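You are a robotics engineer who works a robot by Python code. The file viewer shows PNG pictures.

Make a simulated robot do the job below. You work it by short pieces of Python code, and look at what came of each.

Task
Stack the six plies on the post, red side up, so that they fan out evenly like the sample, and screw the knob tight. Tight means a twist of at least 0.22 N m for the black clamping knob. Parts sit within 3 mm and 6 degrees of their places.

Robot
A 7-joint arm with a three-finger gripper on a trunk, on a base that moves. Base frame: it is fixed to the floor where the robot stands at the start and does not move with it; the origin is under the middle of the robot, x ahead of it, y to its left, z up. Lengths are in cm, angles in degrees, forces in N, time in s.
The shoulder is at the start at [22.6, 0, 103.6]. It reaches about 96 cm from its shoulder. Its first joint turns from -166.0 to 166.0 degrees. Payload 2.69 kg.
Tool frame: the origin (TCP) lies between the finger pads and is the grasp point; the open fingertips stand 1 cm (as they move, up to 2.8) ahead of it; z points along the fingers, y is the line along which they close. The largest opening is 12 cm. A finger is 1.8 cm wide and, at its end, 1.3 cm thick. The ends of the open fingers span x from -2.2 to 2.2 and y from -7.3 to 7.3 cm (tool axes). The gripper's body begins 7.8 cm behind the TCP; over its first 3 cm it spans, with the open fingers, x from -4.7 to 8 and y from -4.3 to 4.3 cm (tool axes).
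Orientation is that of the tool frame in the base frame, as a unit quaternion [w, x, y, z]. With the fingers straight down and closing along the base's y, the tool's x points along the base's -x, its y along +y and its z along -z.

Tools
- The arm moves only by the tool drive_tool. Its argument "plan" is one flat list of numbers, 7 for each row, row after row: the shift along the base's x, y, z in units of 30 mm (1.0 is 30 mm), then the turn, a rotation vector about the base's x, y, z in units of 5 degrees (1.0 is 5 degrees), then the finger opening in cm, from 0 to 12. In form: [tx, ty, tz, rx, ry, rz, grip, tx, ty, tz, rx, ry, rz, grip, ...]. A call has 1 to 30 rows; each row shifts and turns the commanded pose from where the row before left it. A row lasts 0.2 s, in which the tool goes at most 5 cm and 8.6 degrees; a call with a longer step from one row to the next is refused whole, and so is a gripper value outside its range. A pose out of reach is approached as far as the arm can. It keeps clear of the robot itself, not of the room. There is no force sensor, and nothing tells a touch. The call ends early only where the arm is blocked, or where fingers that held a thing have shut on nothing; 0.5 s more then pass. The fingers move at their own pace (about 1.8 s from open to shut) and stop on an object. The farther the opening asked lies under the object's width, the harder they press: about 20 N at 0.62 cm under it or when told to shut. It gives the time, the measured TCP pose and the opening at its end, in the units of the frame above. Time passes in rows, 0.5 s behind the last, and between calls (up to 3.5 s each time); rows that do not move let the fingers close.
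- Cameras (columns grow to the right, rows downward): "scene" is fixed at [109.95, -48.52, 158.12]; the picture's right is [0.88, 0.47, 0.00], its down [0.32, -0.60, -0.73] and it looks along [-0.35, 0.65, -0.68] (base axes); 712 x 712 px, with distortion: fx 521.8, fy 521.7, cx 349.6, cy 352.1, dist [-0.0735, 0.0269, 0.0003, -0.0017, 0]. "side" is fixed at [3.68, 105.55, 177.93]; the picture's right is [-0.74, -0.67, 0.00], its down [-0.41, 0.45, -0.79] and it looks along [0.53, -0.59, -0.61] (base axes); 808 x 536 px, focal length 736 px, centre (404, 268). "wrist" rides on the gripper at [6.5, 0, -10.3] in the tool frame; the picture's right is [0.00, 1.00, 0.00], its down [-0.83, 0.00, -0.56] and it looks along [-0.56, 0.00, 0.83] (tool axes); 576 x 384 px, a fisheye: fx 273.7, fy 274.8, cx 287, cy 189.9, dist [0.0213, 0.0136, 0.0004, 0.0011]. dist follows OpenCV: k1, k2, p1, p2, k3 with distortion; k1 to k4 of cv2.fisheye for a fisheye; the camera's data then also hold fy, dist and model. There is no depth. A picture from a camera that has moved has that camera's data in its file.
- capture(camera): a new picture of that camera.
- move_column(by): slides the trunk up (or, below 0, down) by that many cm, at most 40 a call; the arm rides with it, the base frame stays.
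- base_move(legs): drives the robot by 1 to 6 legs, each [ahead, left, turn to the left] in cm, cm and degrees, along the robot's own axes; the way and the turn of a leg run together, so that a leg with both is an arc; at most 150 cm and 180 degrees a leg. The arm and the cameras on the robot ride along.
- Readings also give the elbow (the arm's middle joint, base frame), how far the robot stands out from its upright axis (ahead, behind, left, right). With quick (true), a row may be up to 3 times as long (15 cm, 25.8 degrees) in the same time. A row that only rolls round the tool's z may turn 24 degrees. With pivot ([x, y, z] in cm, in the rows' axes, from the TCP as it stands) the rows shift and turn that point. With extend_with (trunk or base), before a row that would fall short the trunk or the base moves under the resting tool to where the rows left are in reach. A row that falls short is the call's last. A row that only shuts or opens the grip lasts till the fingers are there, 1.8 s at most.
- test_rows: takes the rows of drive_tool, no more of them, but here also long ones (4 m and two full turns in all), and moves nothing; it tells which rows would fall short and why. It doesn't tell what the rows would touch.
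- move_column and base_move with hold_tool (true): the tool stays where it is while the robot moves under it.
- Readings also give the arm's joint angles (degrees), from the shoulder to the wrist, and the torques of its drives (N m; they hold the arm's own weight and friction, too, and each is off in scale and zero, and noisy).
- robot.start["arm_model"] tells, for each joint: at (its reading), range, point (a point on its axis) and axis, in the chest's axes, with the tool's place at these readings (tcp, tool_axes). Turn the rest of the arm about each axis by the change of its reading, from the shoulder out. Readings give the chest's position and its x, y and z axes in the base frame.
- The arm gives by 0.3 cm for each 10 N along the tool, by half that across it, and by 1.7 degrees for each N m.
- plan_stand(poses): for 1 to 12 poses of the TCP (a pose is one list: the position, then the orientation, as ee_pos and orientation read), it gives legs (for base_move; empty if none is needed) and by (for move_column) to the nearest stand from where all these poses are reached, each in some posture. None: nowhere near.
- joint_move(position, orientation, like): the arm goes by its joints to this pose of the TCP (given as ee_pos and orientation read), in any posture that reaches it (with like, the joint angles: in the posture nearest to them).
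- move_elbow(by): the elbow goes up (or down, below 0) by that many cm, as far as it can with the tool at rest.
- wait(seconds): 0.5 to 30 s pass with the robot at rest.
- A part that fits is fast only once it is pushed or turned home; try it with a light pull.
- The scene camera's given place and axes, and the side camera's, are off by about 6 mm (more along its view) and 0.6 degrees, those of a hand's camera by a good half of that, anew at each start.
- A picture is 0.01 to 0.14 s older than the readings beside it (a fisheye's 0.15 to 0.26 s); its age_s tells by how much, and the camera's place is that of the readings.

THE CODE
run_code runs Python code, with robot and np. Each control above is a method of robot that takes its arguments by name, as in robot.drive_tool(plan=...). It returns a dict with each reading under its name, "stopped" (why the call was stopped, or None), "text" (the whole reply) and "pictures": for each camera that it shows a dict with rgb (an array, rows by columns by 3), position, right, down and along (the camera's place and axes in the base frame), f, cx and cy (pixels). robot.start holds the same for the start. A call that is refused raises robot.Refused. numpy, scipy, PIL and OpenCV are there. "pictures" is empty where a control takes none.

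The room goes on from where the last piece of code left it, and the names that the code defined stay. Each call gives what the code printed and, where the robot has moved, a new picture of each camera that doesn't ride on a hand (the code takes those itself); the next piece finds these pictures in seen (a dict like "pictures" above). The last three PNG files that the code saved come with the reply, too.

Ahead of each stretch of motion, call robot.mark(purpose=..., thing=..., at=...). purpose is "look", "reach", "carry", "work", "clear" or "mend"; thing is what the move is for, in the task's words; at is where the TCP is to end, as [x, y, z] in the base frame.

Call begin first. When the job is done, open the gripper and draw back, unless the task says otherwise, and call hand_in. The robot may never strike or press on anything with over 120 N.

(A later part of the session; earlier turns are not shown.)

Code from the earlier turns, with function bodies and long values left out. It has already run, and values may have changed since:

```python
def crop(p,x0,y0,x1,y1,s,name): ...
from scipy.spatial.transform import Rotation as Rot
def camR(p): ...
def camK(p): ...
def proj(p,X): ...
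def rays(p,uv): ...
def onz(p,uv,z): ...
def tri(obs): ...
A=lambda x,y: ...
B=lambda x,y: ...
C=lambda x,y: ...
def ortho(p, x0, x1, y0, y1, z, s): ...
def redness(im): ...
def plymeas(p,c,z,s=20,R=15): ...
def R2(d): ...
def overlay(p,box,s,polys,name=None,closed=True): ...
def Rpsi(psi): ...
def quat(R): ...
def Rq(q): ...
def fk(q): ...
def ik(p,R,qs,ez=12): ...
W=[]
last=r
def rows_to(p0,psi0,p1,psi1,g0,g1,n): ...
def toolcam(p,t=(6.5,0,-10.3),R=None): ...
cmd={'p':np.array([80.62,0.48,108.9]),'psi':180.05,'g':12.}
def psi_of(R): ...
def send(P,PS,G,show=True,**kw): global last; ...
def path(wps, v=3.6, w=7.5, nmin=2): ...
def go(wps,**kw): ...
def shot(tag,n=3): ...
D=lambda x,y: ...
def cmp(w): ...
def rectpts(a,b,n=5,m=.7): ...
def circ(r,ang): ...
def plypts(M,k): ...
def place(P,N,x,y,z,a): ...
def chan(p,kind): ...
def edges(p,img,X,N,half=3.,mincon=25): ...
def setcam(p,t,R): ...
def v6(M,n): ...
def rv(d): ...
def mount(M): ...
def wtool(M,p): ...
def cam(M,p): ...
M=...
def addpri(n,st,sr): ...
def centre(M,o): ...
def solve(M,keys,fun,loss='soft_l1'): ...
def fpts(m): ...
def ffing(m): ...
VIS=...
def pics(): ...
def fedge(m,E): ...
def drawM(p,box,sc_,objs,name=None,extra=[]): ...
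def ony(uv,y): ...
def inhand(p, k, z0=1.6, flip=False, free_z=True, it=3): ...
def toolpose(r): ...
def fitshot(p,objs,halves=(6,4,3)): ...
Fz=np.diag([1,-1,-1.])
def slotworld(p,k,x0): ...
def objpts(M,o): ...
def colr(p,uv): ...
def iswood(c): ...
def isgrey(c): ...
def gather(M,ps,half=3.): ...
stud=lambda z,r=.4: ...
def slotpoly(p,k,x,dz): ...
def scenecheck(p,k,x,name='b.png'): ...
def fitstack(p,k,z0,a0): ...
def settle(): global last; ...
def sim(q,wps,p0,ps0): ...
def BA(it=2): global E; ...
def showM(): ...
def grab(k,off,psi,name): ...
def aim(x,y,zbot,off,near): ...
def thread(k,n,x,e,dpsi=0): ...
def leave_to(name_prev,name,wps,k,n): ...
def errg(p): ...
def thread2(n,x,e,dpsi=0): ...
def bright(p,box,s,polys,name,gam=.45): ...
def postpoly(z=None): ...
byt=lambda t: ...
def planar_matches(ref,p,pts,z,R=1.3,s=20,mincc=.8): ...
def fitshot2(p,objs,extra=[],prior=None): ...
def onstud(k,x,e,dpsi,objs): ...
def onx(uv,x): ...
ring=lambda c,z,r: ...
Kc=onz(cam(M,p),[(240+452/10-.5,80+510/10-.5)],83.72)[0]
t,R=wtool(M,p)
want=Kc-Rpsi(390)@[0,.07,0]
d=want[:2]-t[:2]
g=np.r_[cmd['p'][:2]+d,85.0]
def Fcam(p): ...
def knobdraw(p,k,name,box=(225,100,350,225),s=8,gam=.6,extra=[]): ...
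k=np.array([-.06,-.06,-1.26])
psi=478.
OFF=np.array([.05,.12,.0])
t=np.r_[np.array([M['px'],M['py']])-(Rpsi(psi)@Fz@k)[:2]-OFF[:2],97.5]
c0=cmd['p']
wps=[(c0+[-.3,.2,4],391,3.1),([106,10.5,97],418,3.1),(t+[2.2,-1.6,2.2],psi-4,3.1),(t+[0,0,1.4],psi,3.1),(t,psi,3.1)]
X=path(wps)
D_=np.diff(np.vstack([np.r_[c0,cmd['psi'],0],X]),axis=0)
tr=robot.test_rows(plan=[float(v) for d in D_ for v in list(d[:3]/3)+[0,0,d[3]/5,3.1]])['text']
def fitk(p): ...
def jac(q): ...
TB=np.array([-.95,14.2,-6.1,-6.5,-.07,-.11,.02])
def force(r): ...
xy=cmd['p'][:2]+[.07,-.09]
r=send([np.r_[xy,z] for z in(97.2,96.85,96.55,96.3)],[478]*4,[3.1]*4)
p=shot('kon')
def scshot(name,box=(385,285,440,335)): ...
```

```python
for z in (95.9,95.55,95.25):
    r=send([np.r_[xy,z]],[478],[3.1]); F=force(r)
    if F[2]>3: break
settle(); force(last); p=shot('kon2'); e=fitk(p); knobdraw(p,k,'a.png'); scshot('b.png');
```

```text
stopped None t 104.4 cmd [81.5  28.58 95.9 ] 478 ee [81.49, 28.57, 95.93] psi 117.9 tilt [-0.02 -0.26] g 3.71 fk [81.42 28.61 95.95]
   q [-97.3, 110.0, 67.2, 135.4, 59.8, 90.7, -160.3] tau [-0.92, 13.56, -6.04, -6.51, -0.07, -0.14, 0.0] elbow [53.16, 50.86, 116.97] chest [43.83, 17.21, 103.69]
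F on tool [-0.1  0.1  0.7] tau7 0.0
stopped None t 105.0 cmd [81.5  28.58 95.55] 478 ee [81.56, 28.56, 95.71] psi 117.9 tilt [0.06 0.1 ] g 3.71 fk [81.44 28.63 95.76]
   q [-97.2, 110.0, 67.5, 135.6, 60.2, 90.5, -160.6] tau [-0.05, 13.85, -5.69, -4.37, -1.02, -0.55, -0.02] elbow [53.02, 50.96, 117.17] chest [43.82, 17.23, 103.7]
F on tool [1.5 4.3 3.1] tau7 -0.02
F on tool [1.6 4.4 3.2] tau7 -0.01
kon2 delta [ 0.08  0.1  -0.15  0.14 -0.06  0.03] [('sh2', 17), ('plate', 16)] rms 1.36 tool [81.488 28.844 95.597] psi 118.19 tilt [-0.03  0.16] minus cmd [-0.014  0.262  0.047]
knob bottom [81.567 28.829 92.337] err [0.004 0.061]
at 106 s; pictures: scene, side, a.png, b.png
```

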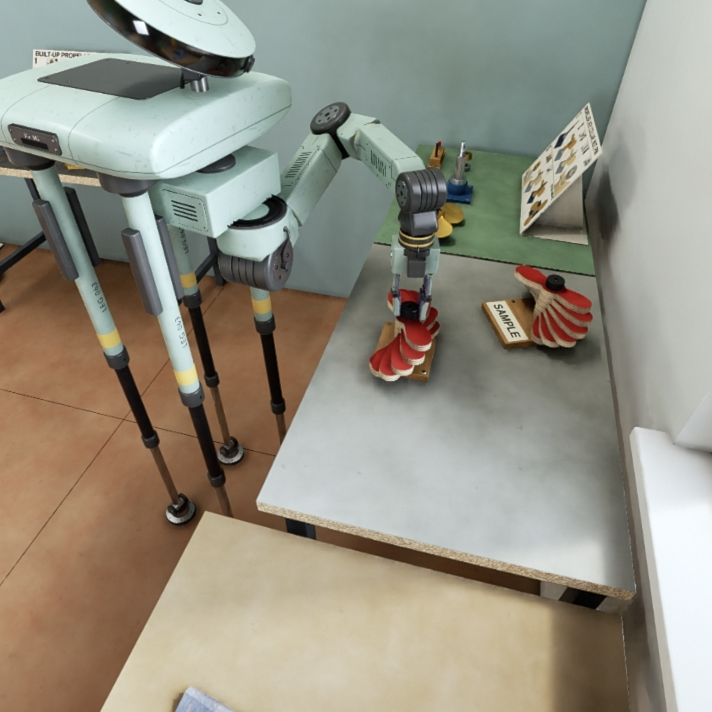

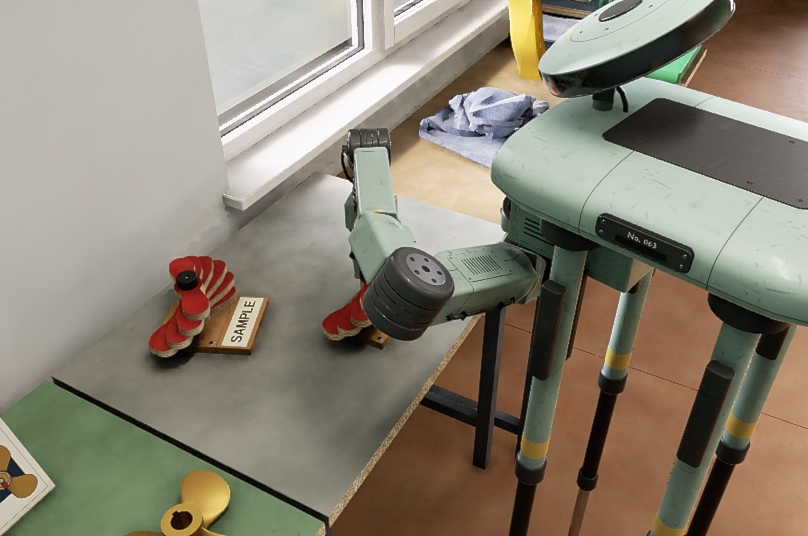

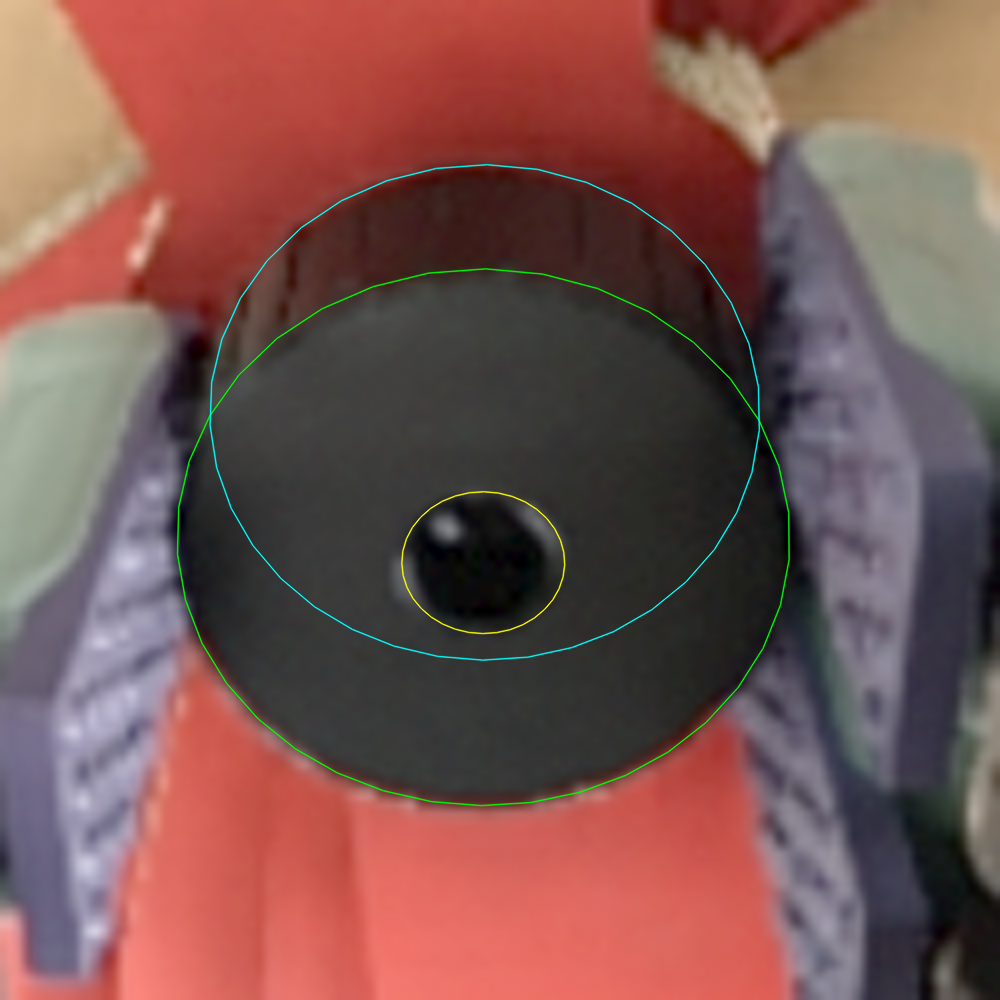

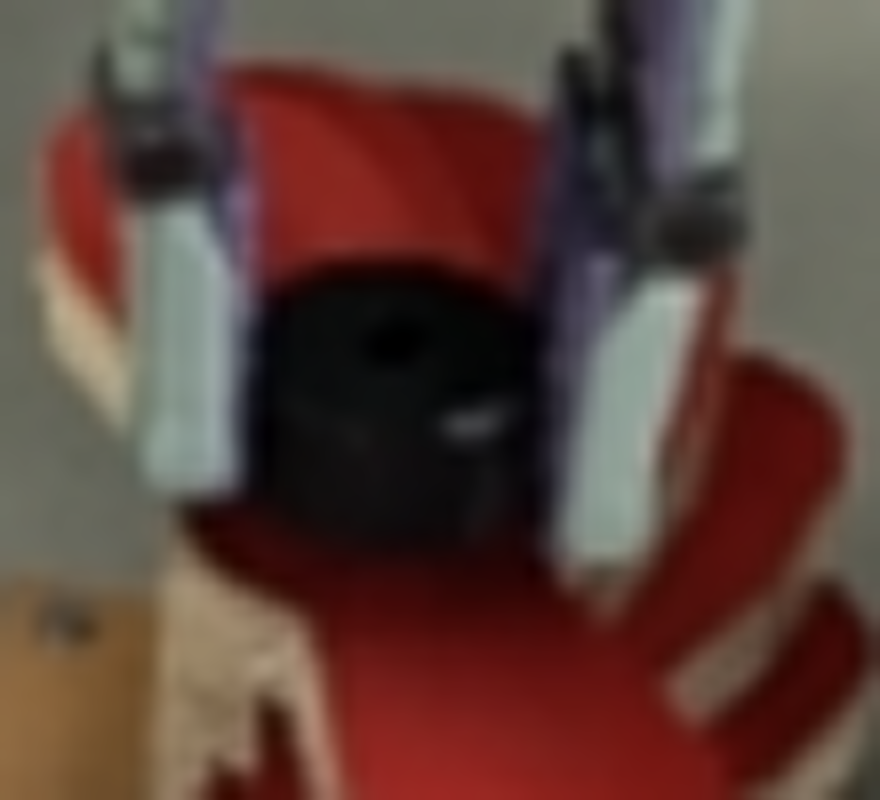

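```python
robot.mark(purpose="work",thing="knob",at=[81.5,28.6,95.1])
def turn(dpsi,dz=0,g=3.1,step=20,first=None):
    c0=cmd['p'].copy(); ps=cmd['psi']; P=[];PS=[]
    if first is not None:
        c0=c0+first; d0=np.sign(dpsi)*8; ps+=d0; dpsi-=d0; P.append(c0);PS.append(ps)
    n=int(np.ceil(abs(dpsi)/step))
    for i in range(1,n+1): P.append(c0+[0,0,dz*i/n]);PS.append(ps+dpsi*i/n)
    return send(P,PS,[g]*len(P))
try:
    r=turn(-128,-.05,first=np.array([.03,.05,-.05])); ROLLZ=True
except robot.Refused as ex:
    print(ex); ROLLZ=False; r=turn(-128,0,first=np.array([.03,.05,-.1]))
force(r); print(r['text'])
```

```text
stopped None t 107.4 cmd [81.53 28.63 95.45] 350.0 ee [81.65, 28.58, 95.57] psi 349.9 tilt [0.12 0.1 ] g 3.71 fk [81.53 28.62 95.71]
   q [-94.1, 103.3, 65.5, 135.6, 63.2, 96.8, -36.0] tau [-0.89, 14.19, -4.88, -4.62, 0.08, -0.17, 0.02] elbow [54.68, 52.01, 113.18] chest [43.81, 17.21, 103.7]
F on tool [-0.4 -0.1  6. ] tau7 0.02
clock: 107.4
ee_pos: [81.65, 28.58, 95.57]
orientation: [-0.001, 0.996, -0.088, 0.001]
gripper_width: 3.71
joint angles: [-94.1, 103.3, 65.5, 135.6, 63.2, 96.8, -36.0]
joint torques: [-0.89, 14.19, -4.88, -4.62, 0.08, -0.17, 0.02]
elbow: [54.68, 52.01, 113.18]
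joints allow a turn about the tool's z of: [210.0, -40.0]
trunk travel left (down, up): [-61.3, 0.0]
robot x, y, heading: [30.94, 16.87, -0.0]
stands out: [59.0, 30.6, 42.4, 30.6]
chest position: [43.81, 17.21, 103.7]
chest axes: [[1.0, -0.0016, 0.0003], [0.0016, 1.0, 0.0], [-0.0003, 0.0, 1.0]]
at 107 s; pictures: scene, side
```

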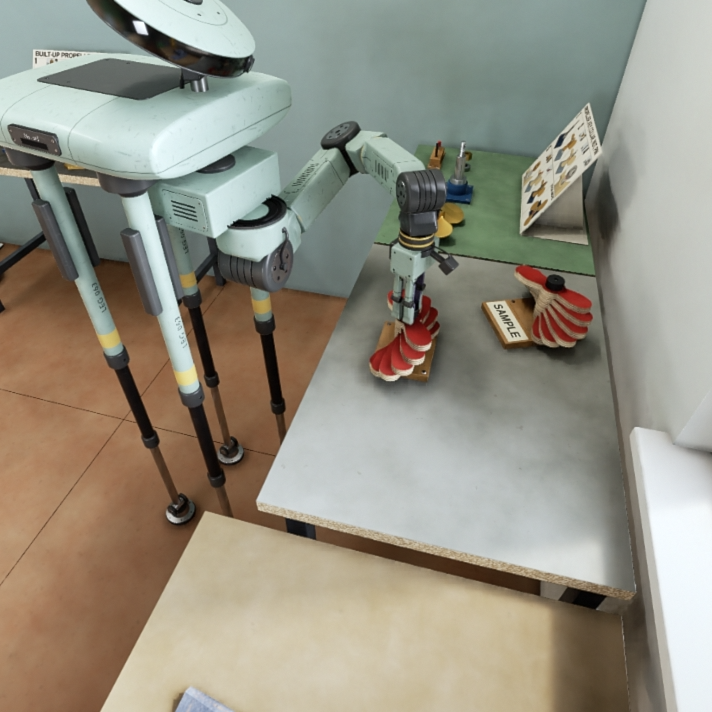

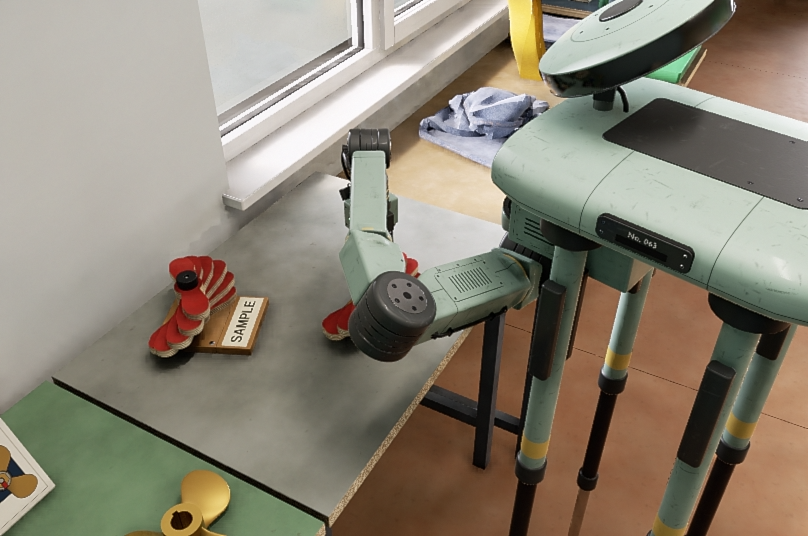

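```python
r=turn(-195,-.06); force(r); settle(); force(last); print(last['ee_pos'])
p=shot('k1'); e=fitk(p); knobdraw(p,k,'a.png'); drawM(p,(100,0,480,320),3,['sh2','plate'],'w.png'); scshot('b.png');
```

```text
stopped None t 109.8 cmd [81.53 28.63 95.39] 155.0 ee [81.5, 28.58, 95.66] psi 154.8 tilt [-0.16 -0.2 ] g 3.71 fk [81.46 28.58 95.66]
   q [-92.0, 98.8, 64.0, 135.5, 64.6, 101.2, 157.0] tau [-0.71, 14.4, -5.21, -5.08, 0.72, -0.26, 0.07] elbow [55.62, 52.54, 110.95] chest [43.79, 17.2, 103.67]
F on tool [-2.6 -1.4  5.7] tau7 0.07
F on tool [-2.1 -1.3  4.5] tau7 0.05
[81.5, 28.58, 95.66]
k1 delta [ 0.05  0.1  -0.2   0.06 -0.17  0.07] [('sh2', 18), ('plate', 20)] rms 0.61 tool [81.472 28.799 95.437] psi 155.06 tilt [-0.03 -0.15] minus cmd [-0.06   0.167  0.047]
knob bottom [81.549 28.82  92.177] err [-0.013  0.052]
at 110 s; pictures: scene, side, a.png, w.png, b.png
```

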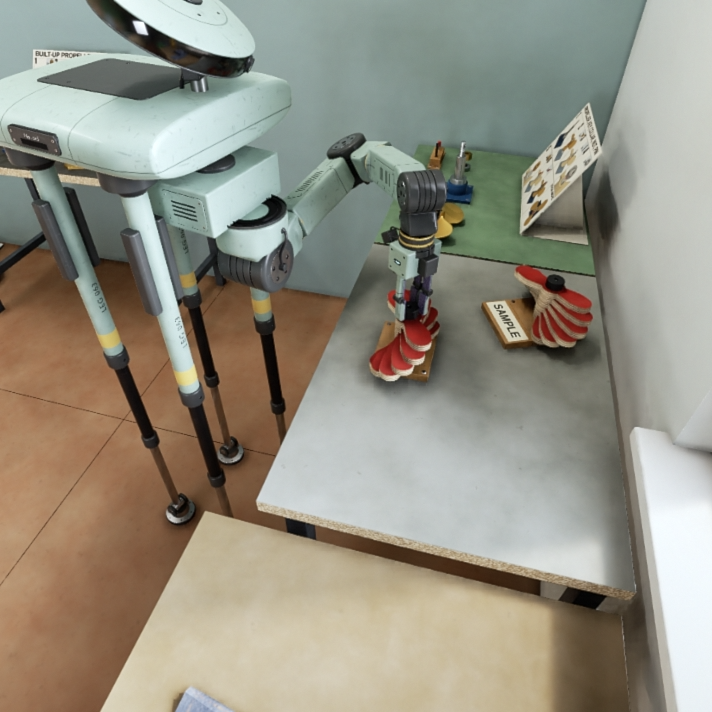

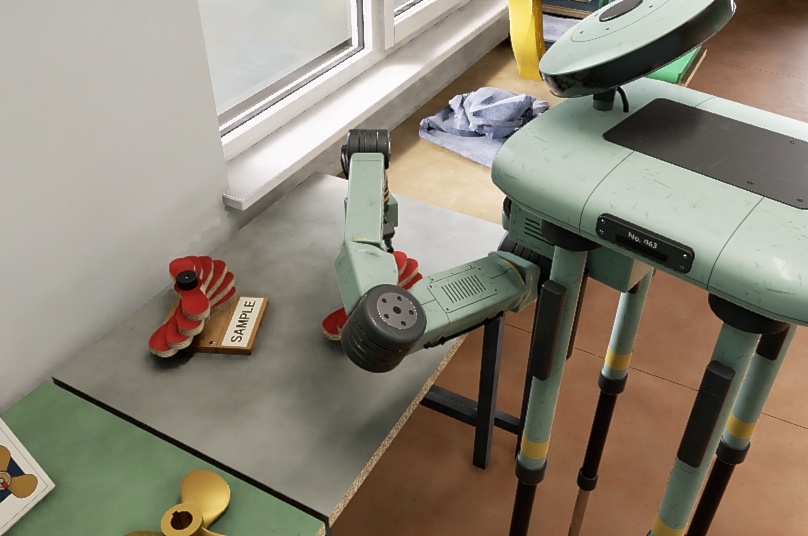

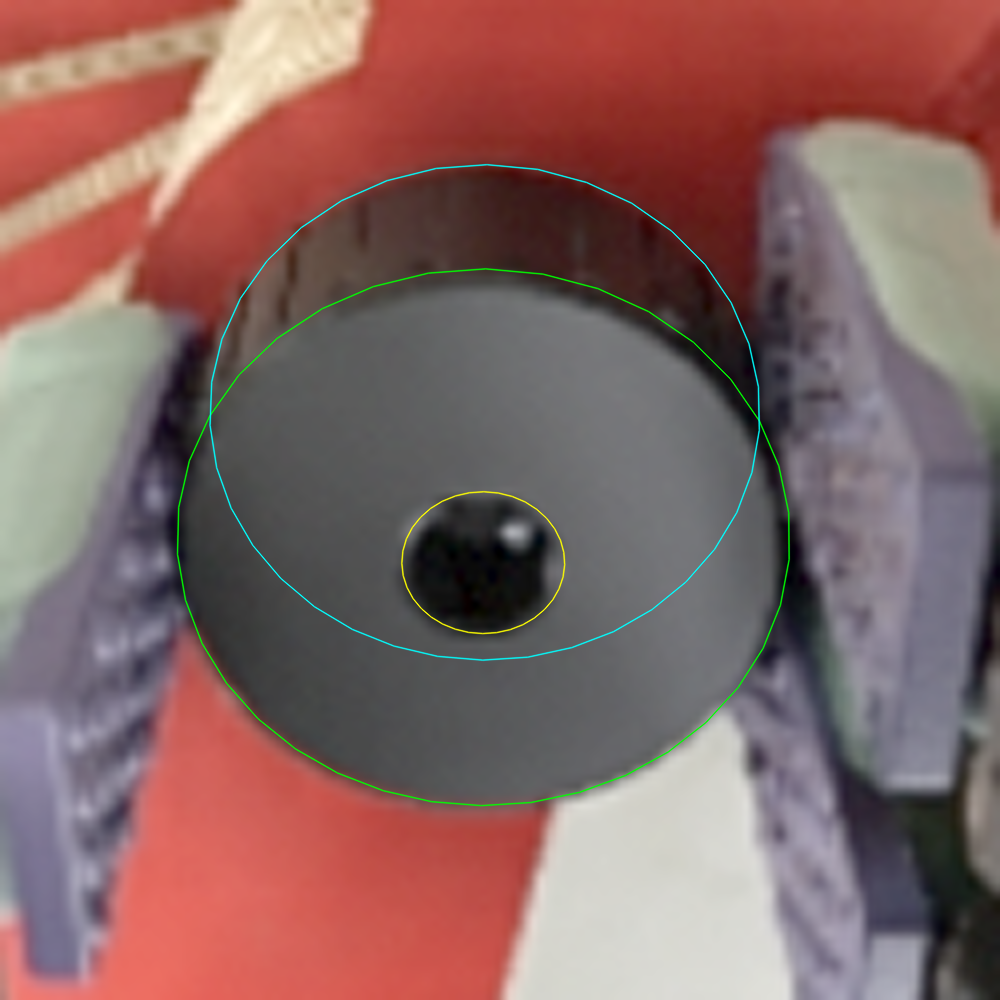

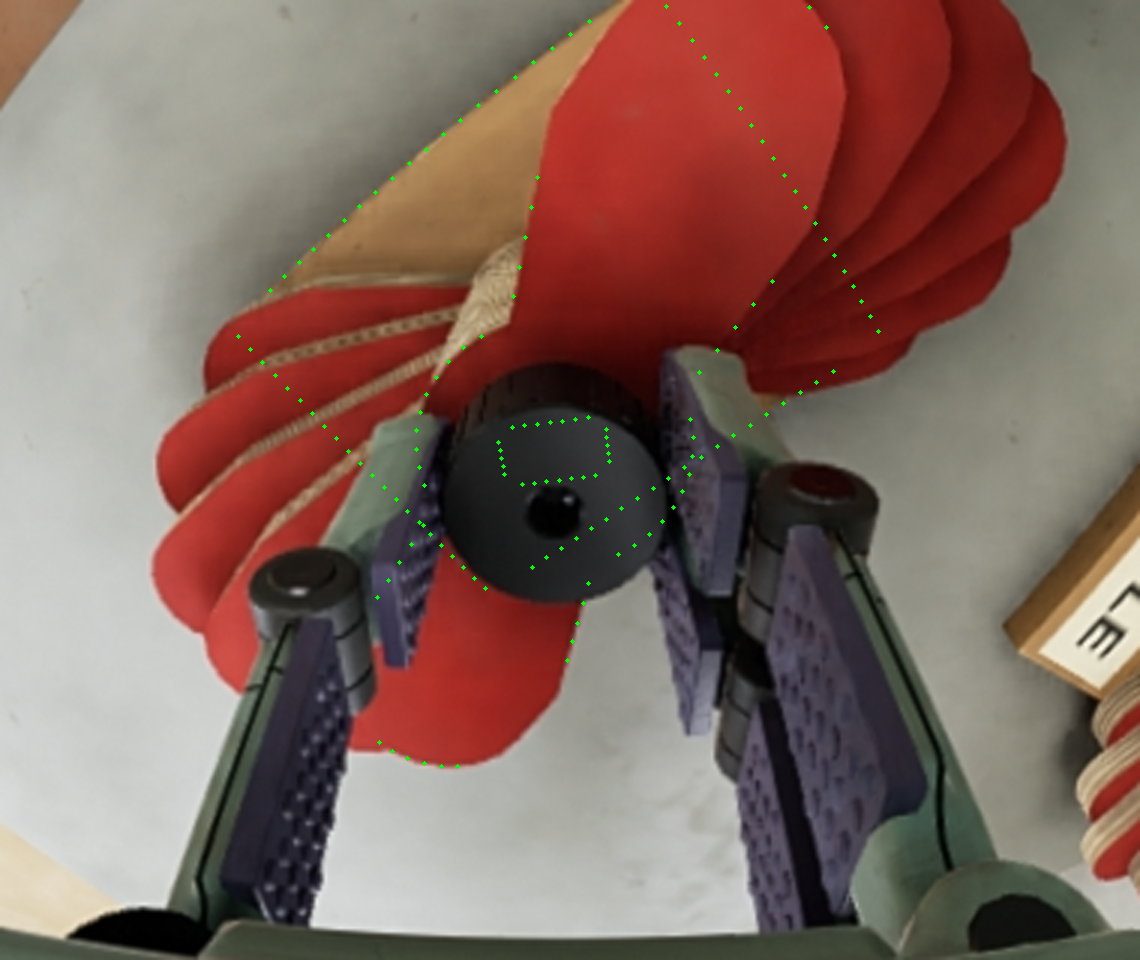

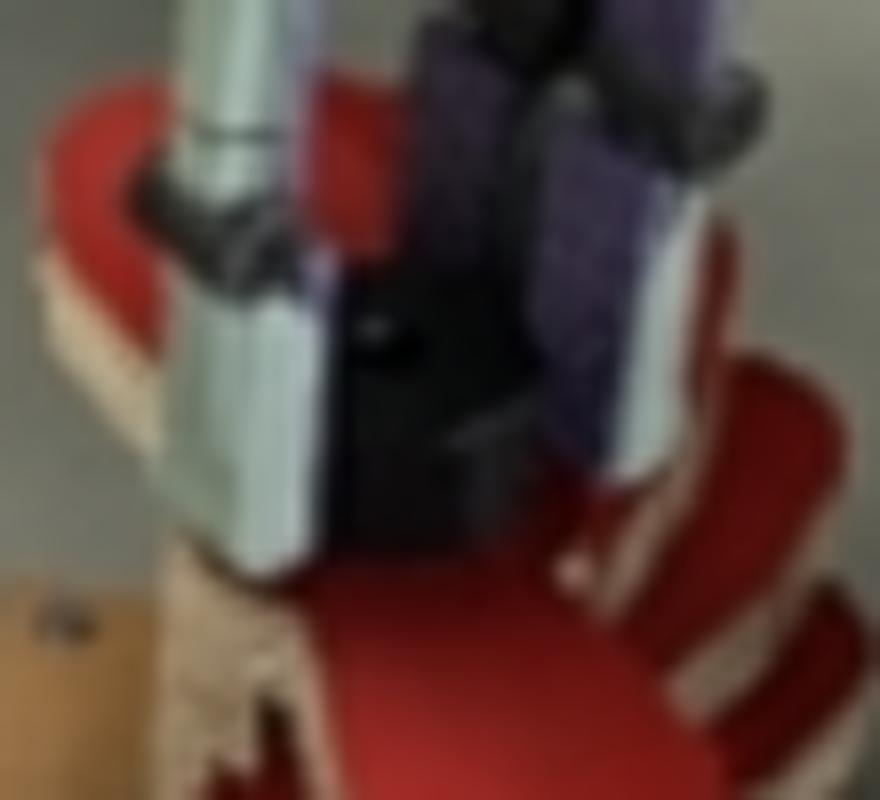

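```python
def rewind(to=478,dz=0):
    c0=cmd['p'].copy(); ps=cmd['psi']; n=int(np.ceil((to-ps)/23))
    P=[c0]+[c0+[0,0,dz*i/n] for i in range(1,n+1)]; PS=[ps]+[ps+(to-ps)*i/n for i in range(1,n+1)]; G=[5.0]*(n+1)
    P+=[P[-1]];PS+=[to];G+=[3.1]
    return send(P,PS,G)
r=rewind(475,.05); force(r)
p=shot('k2a'); e=fitk(p); knobdraw(p,k,'b.png')
assert abs(r['gripper_width']-3.72)<.12
for i in range(2):
    r=turn(-160,-.06); force(r)
    if abs(r['joint torques'][6])>.2 or r['stopped']: break
settle(); force(last); p=shot('k2'); e=fitk(p); knobdraw(p,k,'a.png');
```

```text
stopped None t 115.0 cmd [81.53 28.63 95.44] 475 ee [81.49, 28.62, 95.39] psi 115.2 tilt [-0.1   0.06] g 3.75 fk [81.47 28.65 95.28]
   q [-98.3, 112.8, 68.9, 135.8, 59.4, 87.5, -156.4] tau [-0.87, 14.14, -6.15, -8.59, 0.84, -0.32, 0.0] elbow [52.26, 50.1, 118.97] chest [43.8, 17.23, 103.57]
F on tool [-3.4 -2.4 -0.7] tau7 0.0
k2a delta [ 0.08  0.07  0.01  0.1  -0.06 -0.  ] [('sh2', 17), ('plate', 16)] rms 1.29 tool [81.514 28.828 95.282] psi 115.41 tilt [-0.08  0.19] minus cmd [-0.017  0.196 -0.158]
knob bottom [81.59  28.81  92.022] err [0.027 0.043]
stopped None t 117.1 cmd [81.53 28.63 95.38] 315.0 ee [81.53, 28.6, 95.26] psi 314.8 tilt [ 0.11 -0.04] g 3.75 fk [81.55 28.6  95.35]
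   q [-93.5, 101.7, 65.4, 135.8, 64.0, 97.9, -1.6] tau [-1.0, 14.37, -5.2, -5.51, 0.01, 0.0, 0.04] elbow [54.68, 52.55, 112.33] chest [43.84, 17.22, 103.62]
F on tool [ 0.2 -0.5  3.5] tau7 0.04
stopped None t 119.3 cmd [81.53 28.63 95.32] 155.0 ee [81.5, 28.65, 95.27] psi 154.6 tilt [-0.34  0.08] g 3.75 fk [81.49 28.59 95.27]
   q [-91.2, 97.2, 63.9, 135.8, 65.6, 102.6, 156.3] tau [-0.85, 15.49, -6.45, -6.18, 1.12, -0.24, 0.04] elbow [56.36, 52.88, 109.65] chest [43.84, 17.21, 103.62]
F on tool [-3.9 -2.7  0.9] tau7 0.04
F on tool [-3.4 -2.4  0.2] tau7 0.03
k2 delta [ 0.04  0.09 -0.13  0.06 -0.16  0.03] [('sh2', 17), ('plate', 20)] rms 0.58 tool [81.491 28.788 95.138] psi 154.84 tilt [-0.13  0.09] minus cmd [-0.04   0.156 -0.182]
knob bottom [81.563 28.822 91.878] err [0.001 0.055]
at 120 s; pictures: scene, side, b.png, a.png
```

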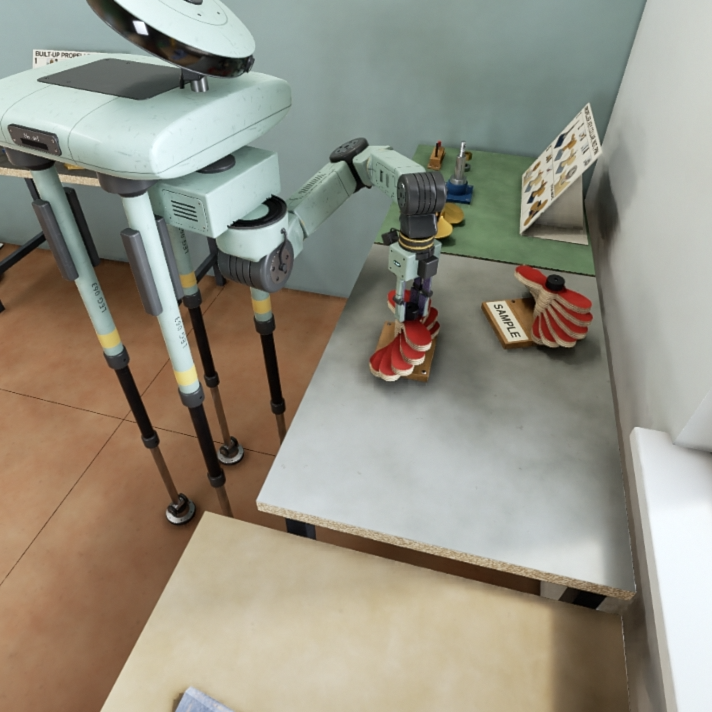

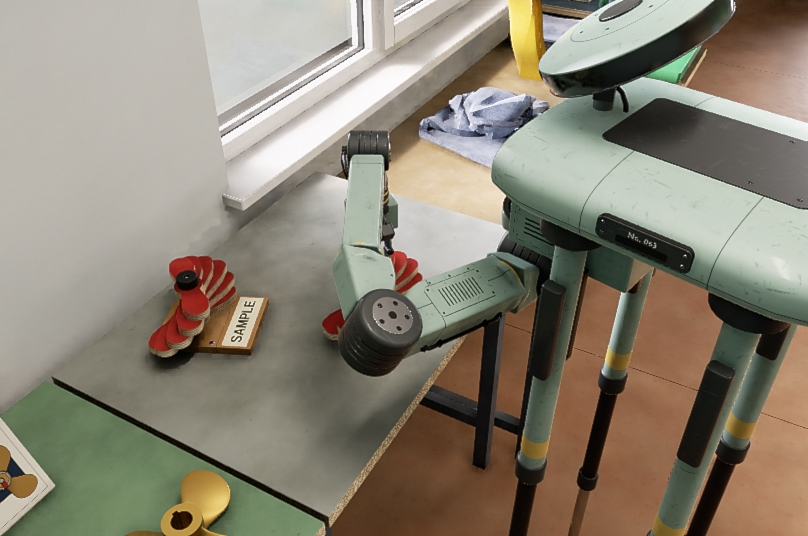

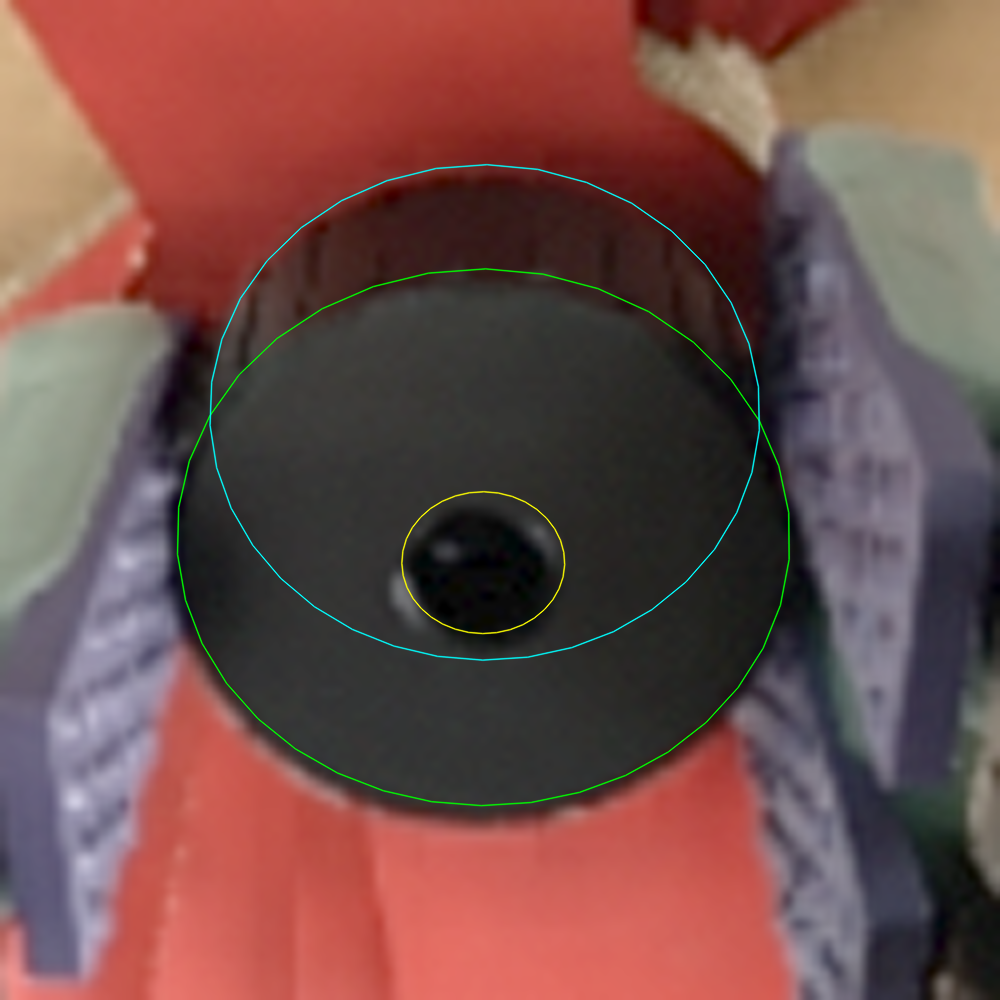

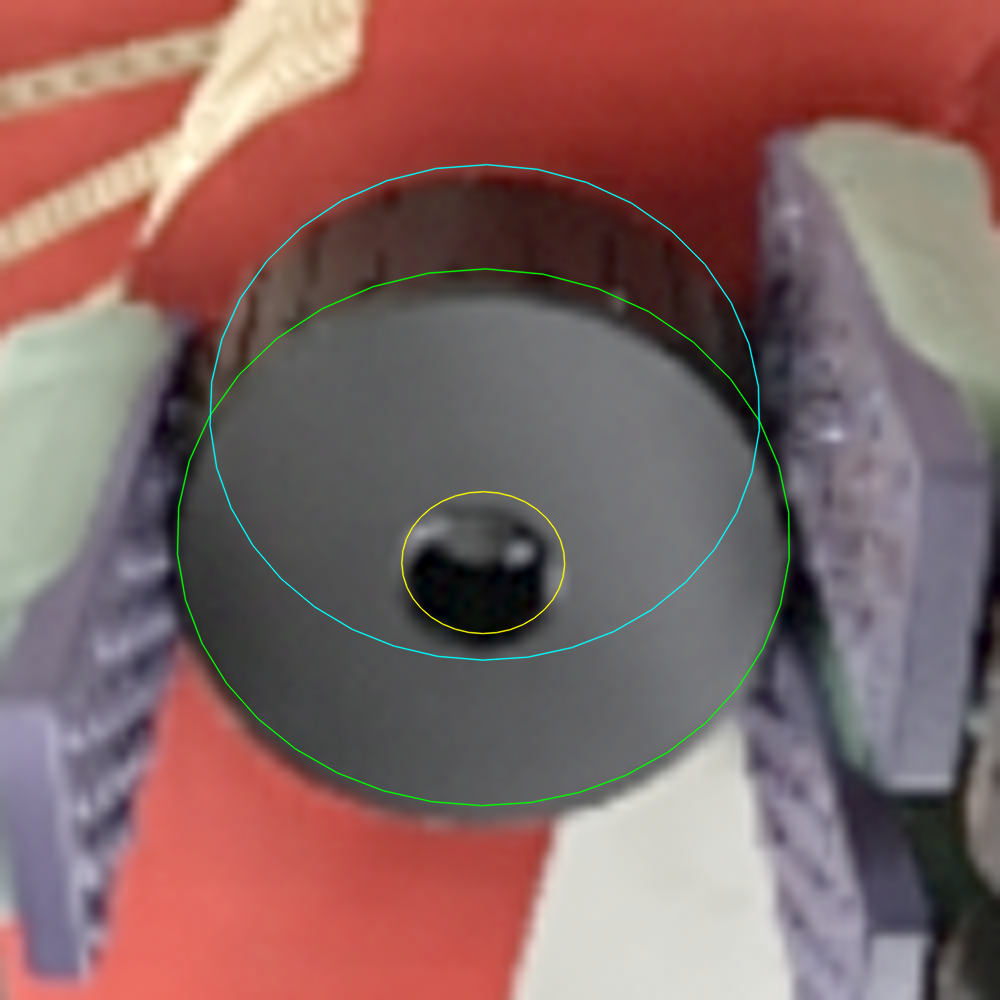

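```python
def stroke(tag,seg=80):
    r=rewind(475,.13); force(r)
    assert abs(r['gripper_width']-3.72)<.12
    p=shot(tag+'a'); knobdraw(p,k,'b.png')
    for i in range(int(320/seg)):
        r=turn(-seg,-.125*seg/360,first=np.array([-.03,-.02,0]) if i==0 and tag=='k3' else None); force(r)
        if abs(r['joint torques'][6])>.15 or r['stopped']: break
    settle(); force(last); p=shot(tag); e=fitk(p); knobdraw(p,k,'a.png')
stroke('k3')
```

```text
stopped None t 124.1 cmd [81.53 28.63 95.45] 475 ee [81.57, 28.62, 95.43] psi 115.2 tilt [ 0.1  -0.06] g 3.75 fk [81.51 28.49 95.26]
   q [-97.1, 110.1, 68.2, 135.9, 60.6, 89.8, -157.8] tau [-0.76, 14.05, -6.2, -8.22, 0.9, -0.27, 0.0] elbow [52.95, 50.49, 117.42] chest [43.82, 17.19, 103.61]
F on tool [-3.4 -2.5 -0.1] tau7 0.0
stopped None t 125.6 cmd [81.5  28.61 95.42] 395.0 ee [81.52, 28.67, 95.4] psi 35.0 tilt [-0.18 -0.18] g 3.75 fk [81.46 28.6  95.32]
   q [-93.6, 101.8, 65.4, 135.8, 63.7, 97.9, -81.7] tau [-1.27, 15.07, -5.85, -6.59, 0.39, 0.48, 0.07] elbow [55.02, 52.25, 112.34] chest [43.86, 17.24, 103.58]
F on tool [ 0.3 -3.   0.1] tau7 0.07
stopped None t 126.9 cmd [81.5  28.61 95.39] 315.0 ee [81.52, 28.62, 95.35] psi 314.7 tilt [0.15 0.06] g 3.75 fk [81.53 28.68 95.32]
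   q [-93.2, 101.0, 65.1, 135.9, 64.4, 98.7, -2.0] tau [-0.21, 14.68, -6.3, -5.75, -0.13, -0.09, 0.05] elbow [55.19, 52.37, 111.63] chest [43.85, 17.25, 103.6]
F on tool [ 0.3  0.4 -0.2] tau7 0.05
stopped None t 128.0 cmd [81.5  28.61 95.37] 235.0 ee [81.57, 28.53, 95.28] psi 234.9 tilt [0.1  0.05] g 3.75 fk [81.57 28.66 95.29]
   q [-93.1, 100.7, 65.1, 135.9, 64.5, 98.8, 77.8] tau [-0.23, 14.22, -5.11, -4.02, -0.94, -0.01, 0.08] elbow [55.18, 52.18, 111.98] chest [43.86, 17.26, 103.62]
F on tool [3.2 2.5 3.6] tau7 0.08
stopped None t 129.2 cmd [81.5  28.61 95.34] 155.0 ee [81.71, 28.46, 95.2] psi 154.8 tilt [ 0.11 -0.02] g 3.75 fk [81.51 28.59 95.23]
   q [-91.2, 96.7, 63.7, 136.0, 65.9, 102.7, 155.9] tau [-0.59, 14.73, -5.18, -4.85, -0.02, 0.03, 0.05] elbow [56.47, 52.73, 109.39] chest [43.84, 17.25, 103.63]
F on tool [ 0.4 -0.3  3.8] tau7 0.05
F on tool [0.6 0.1 2.8] tau7 0.05
k3 delta [ 0.03  0.02 -0.14  0.04 -0.18  0.  ] [('sh2', 19), ('plate', 20)] rms 0.69 tool [81.536 28.757 95.109] psi 155.16 tilt [ 0.24 -0.11] minus cmd [ 0.035  0.144 -0.23 ]
knob bottom [81.629 28.78  91.849] err [0.067 0.012]
at 130 s; pictures: scene, side, b.png, a.png
```

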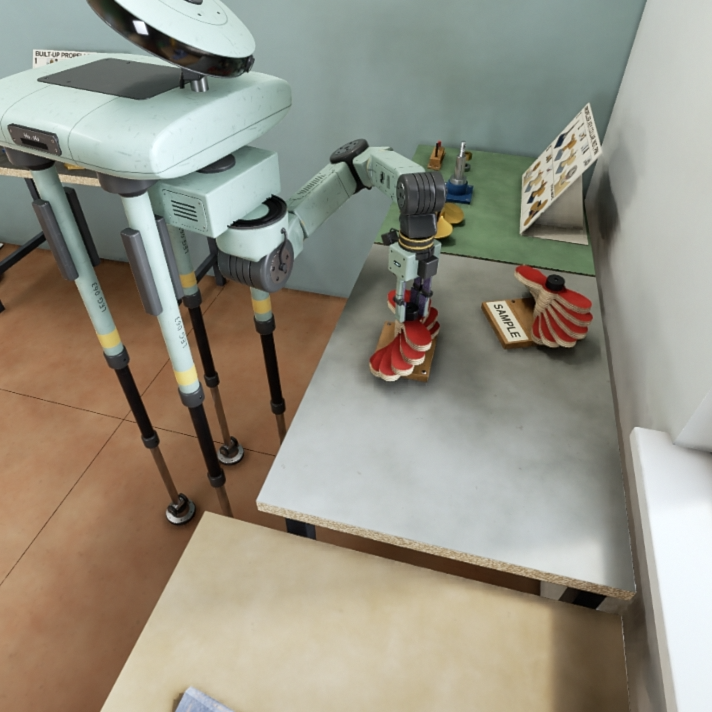

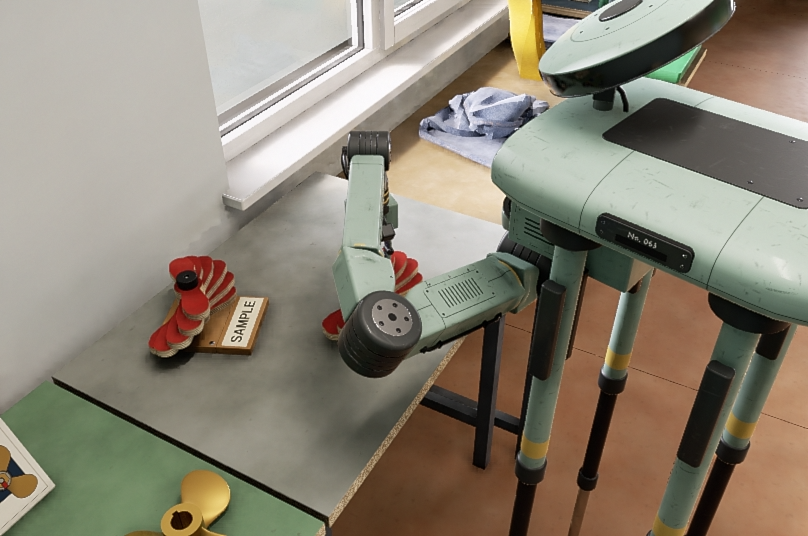

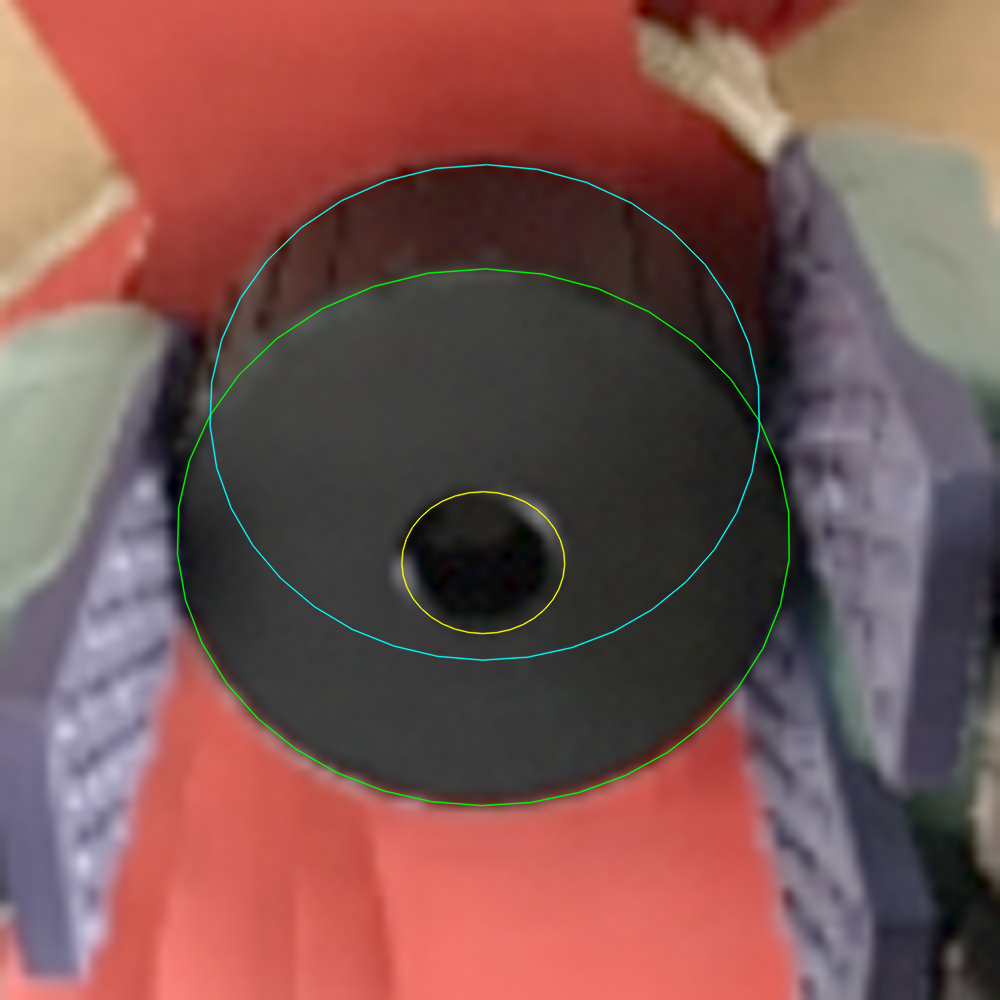

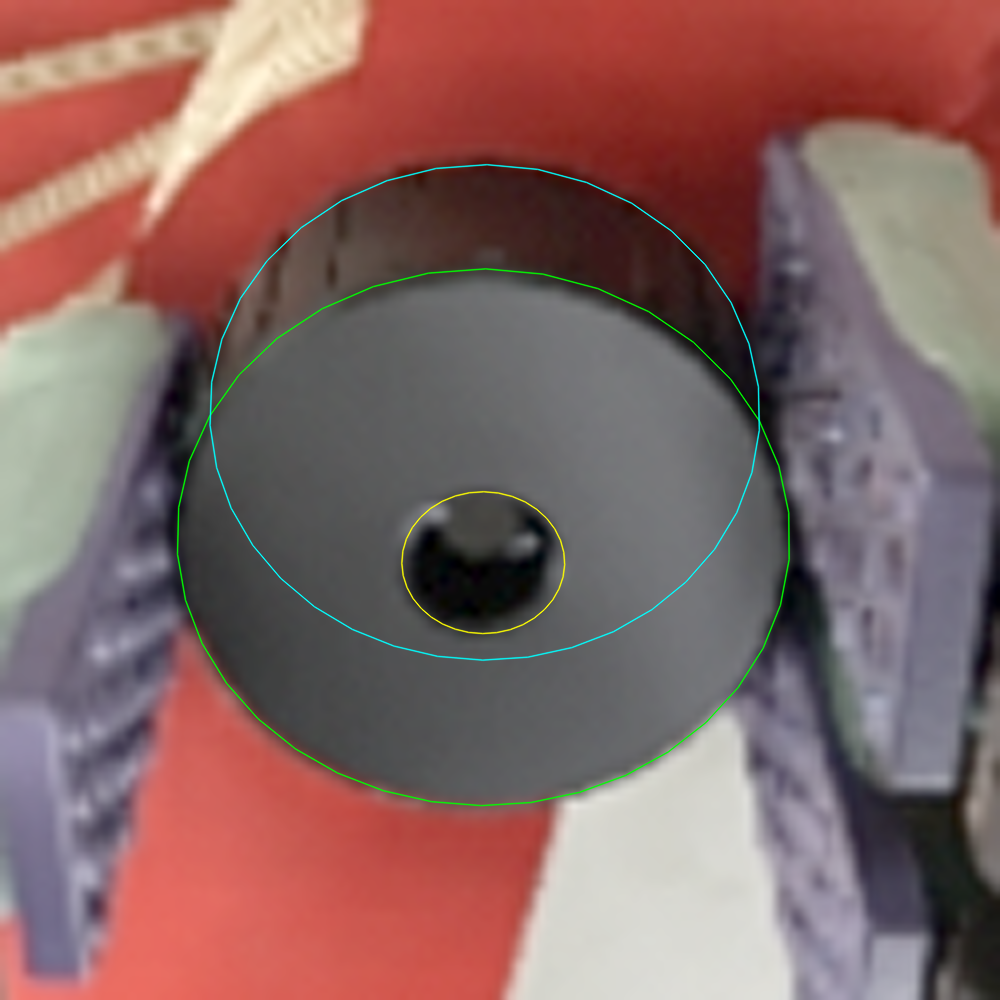

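```python
stroke('k4',40)
```

```text
stopped None t 134.7 cmd [81.5  28.61 95.47] 475 ee [81.53, 28.7, 95.36] psi 115.1 tilt [-0.04  0.16] g 3.74 fk [81.47 28.68 95.33]
   q [-97.9, 111.6, 68.5, 135.9, 60.0, 88.6, -156.9] tau [-0.94, 14.16, -6.25, -8.21, 0.85, -0.33, 0.01] elbow [52.36, 50.18, 118.15] chest [43.83, 17.24, 103.62]
F on tool [-3.4 -2.3 -0.4] tau7 0.01
stopped None t 135.6 cmd [81.5  28.61 95.46] 435.0 ee [81.54, 28.71, 95.35] psi 75.2 tilt [0.09 0.07] g 3.74 fk [81.5  28.64 95.37]
   q [-94.4, 103.7, 66.0, 135.9, 63.3, 96.1, -121.1] tau [-0.39, 14.04, -5.56, -5.69, -0.19, -0.01, 0.08] elbow [54.5, 51.87, 113.46] chest [43.84, 17.24, 103.62]
F on tool [0.6 0.3 2.2] tau7 0.08
stopped None t 136.4 cmd [81.5  28.61 95.44] 395.0 ee [81.57, 28.72, 95.33] psi 34.9 tilt [0. 0.] g 3.74 fk [81.57 28.73 95.34]
   q [-94.2, 103.1, 66.0, 135.9, 63.7, 96.5, -81.0] tau [-0.63, 14.56, -5.79, -6.64, 0.81, -0.22, 0.05] elbow [54.68, 52.29, 113.29] chest [43.85, 17.28, 103.68]
F on tool [-3.  -2.   2.4] tau7 0.05
stopped None t 137.1 cmd [81.5  28.61 95.43] 355.0 ee [81.52, 28.62, 95.34] psi 355.1 tilt [ 0.11 -0.12] g 3.74 fk [81.55 28.71 95.28]
   q [-94.1, 102.8, 66.0, 135.9, 63.7, 96.7, -41.2] tau [-1.06, 15.2, -5.62, -4.93, -0.2, -0.15, 0.07] elbow [54.63, 51.97, 113.08] chest [43.87, 17.29, 103.67]
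F on tool [0.6 0.5 2.1] tau7 0.07
stopped None t 138.0 cmd [81.5  28.61 95.41] 315.0 ee [81.53, 28.6, 95.32] psi 315.0 tilt [ 0.11 -0.04] g 3.74 fk [81.61 28.67 95.32]
   q [-93.9, 102.5, 65.9, 135.9, 63.9, 96.9, -1.4] tau [-0.79, 15.35, -5.63, -5.01, -0.14, 0.02, 0.0] elbow [54.52, 52.18, 113.15] chest [43.87, 17.29, 103.72]
F on tool [ 0.8 -0.   1.8] tau7 0.0
stopped None t 138.8 cmd [81.5  28.61 95.4 ] 275.0 ee [81.52, 28.57, 95.31] psi 274.6 tilt [ 0.08 -0.08] g 3.74 fk [81.52 28.6  95.25]
   q [-93.7, 102.1, 65.6, 135.8, 63.8, 97.5, 38.7] tau [-0.48, 14.45, -5.51, -5.21, 0.06, 0.02, 0.05] elbow [54.81, 52.15, 112.47] chest [43.84, 17.22, 103.55]
F on tool [ 0.1 -0.4  3.1] tau7 0.05
stopped None t 139.5 cmd [81.5  28.61 95.39] 235.0 ee [81.57, 28.46, 95.3] psi 235.0 tilt [0. 0.] g 3.74 fk [81.53 28.61 95.28]
   q [-93.5, 101.7, 65.5, 135.8, 64.0, 97.9, 78.2] tau [-0.71, 15.3, -5.54, -4.98, 0.06, -0.04, 0.07] elbow [55.2, 51.85, 112.34] chest [43.84, 17.22, 103.6]
F on tool [ 0.1 -0.4  2.6] tau7 0.07
stopped None t 140.4 cmd [81.5  28.61 95.37] 195.0 ee [81.55, 28.47, 95.28] psi 194.7 tilt [-0.33 -0.16] g 3.74 fk [81.52 28.6  95.25]
   q [-93.4, 101.7, 65.5, 135.7, 63.9, 98.0, 118.4] tau [-0.84, 14.57, -5.82, -6.3, 0.97, -0.07, 0.05] elbow [54.87, 52.27, 112.59] chest [43.82, 17.22, 103.53]
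F on tool [-3.  -2.8  2.9] tau7 0.05
stopped None t 141.1 cmd [81.5  28.61 95.36] 155.0 ee [81.54, 28.49, 95.27] psi 155.0 tilt [-0.22  0.05] g 3.74 fk [81.45 28.6  95.22]
   q [-91.8, 98.3, 64.3, 135.9, 65.3, 101.5, 156.5] tau [-1.29, 15.11, -5.08, -6.15, 0.81, 0.31, 0.07] elbow [56.13, 52.82, 110.42] chest [43.83, 17.2, 103.58]
F on tool [-1.5 -3.7  3.8] tau7 0.07
F on tool [-1.1 -3.5  3.2] tau7 0.05
k4 delta [ 0.07  0.05 -0.09  0.05 -0.16  0.04] [('sh2', 18), ('plate', 20)] rms 0.49 tool [81.486 28.773 95.12 ] psi 155.16 tilt [-0.07  0.19] minus cmd [-0.015  0.16  -0.237]
knob bottom [81.562 28.813 91.86 ] err [-0.     0.045]
at 142 s; pictures: scene, side, b.png, a.png
```

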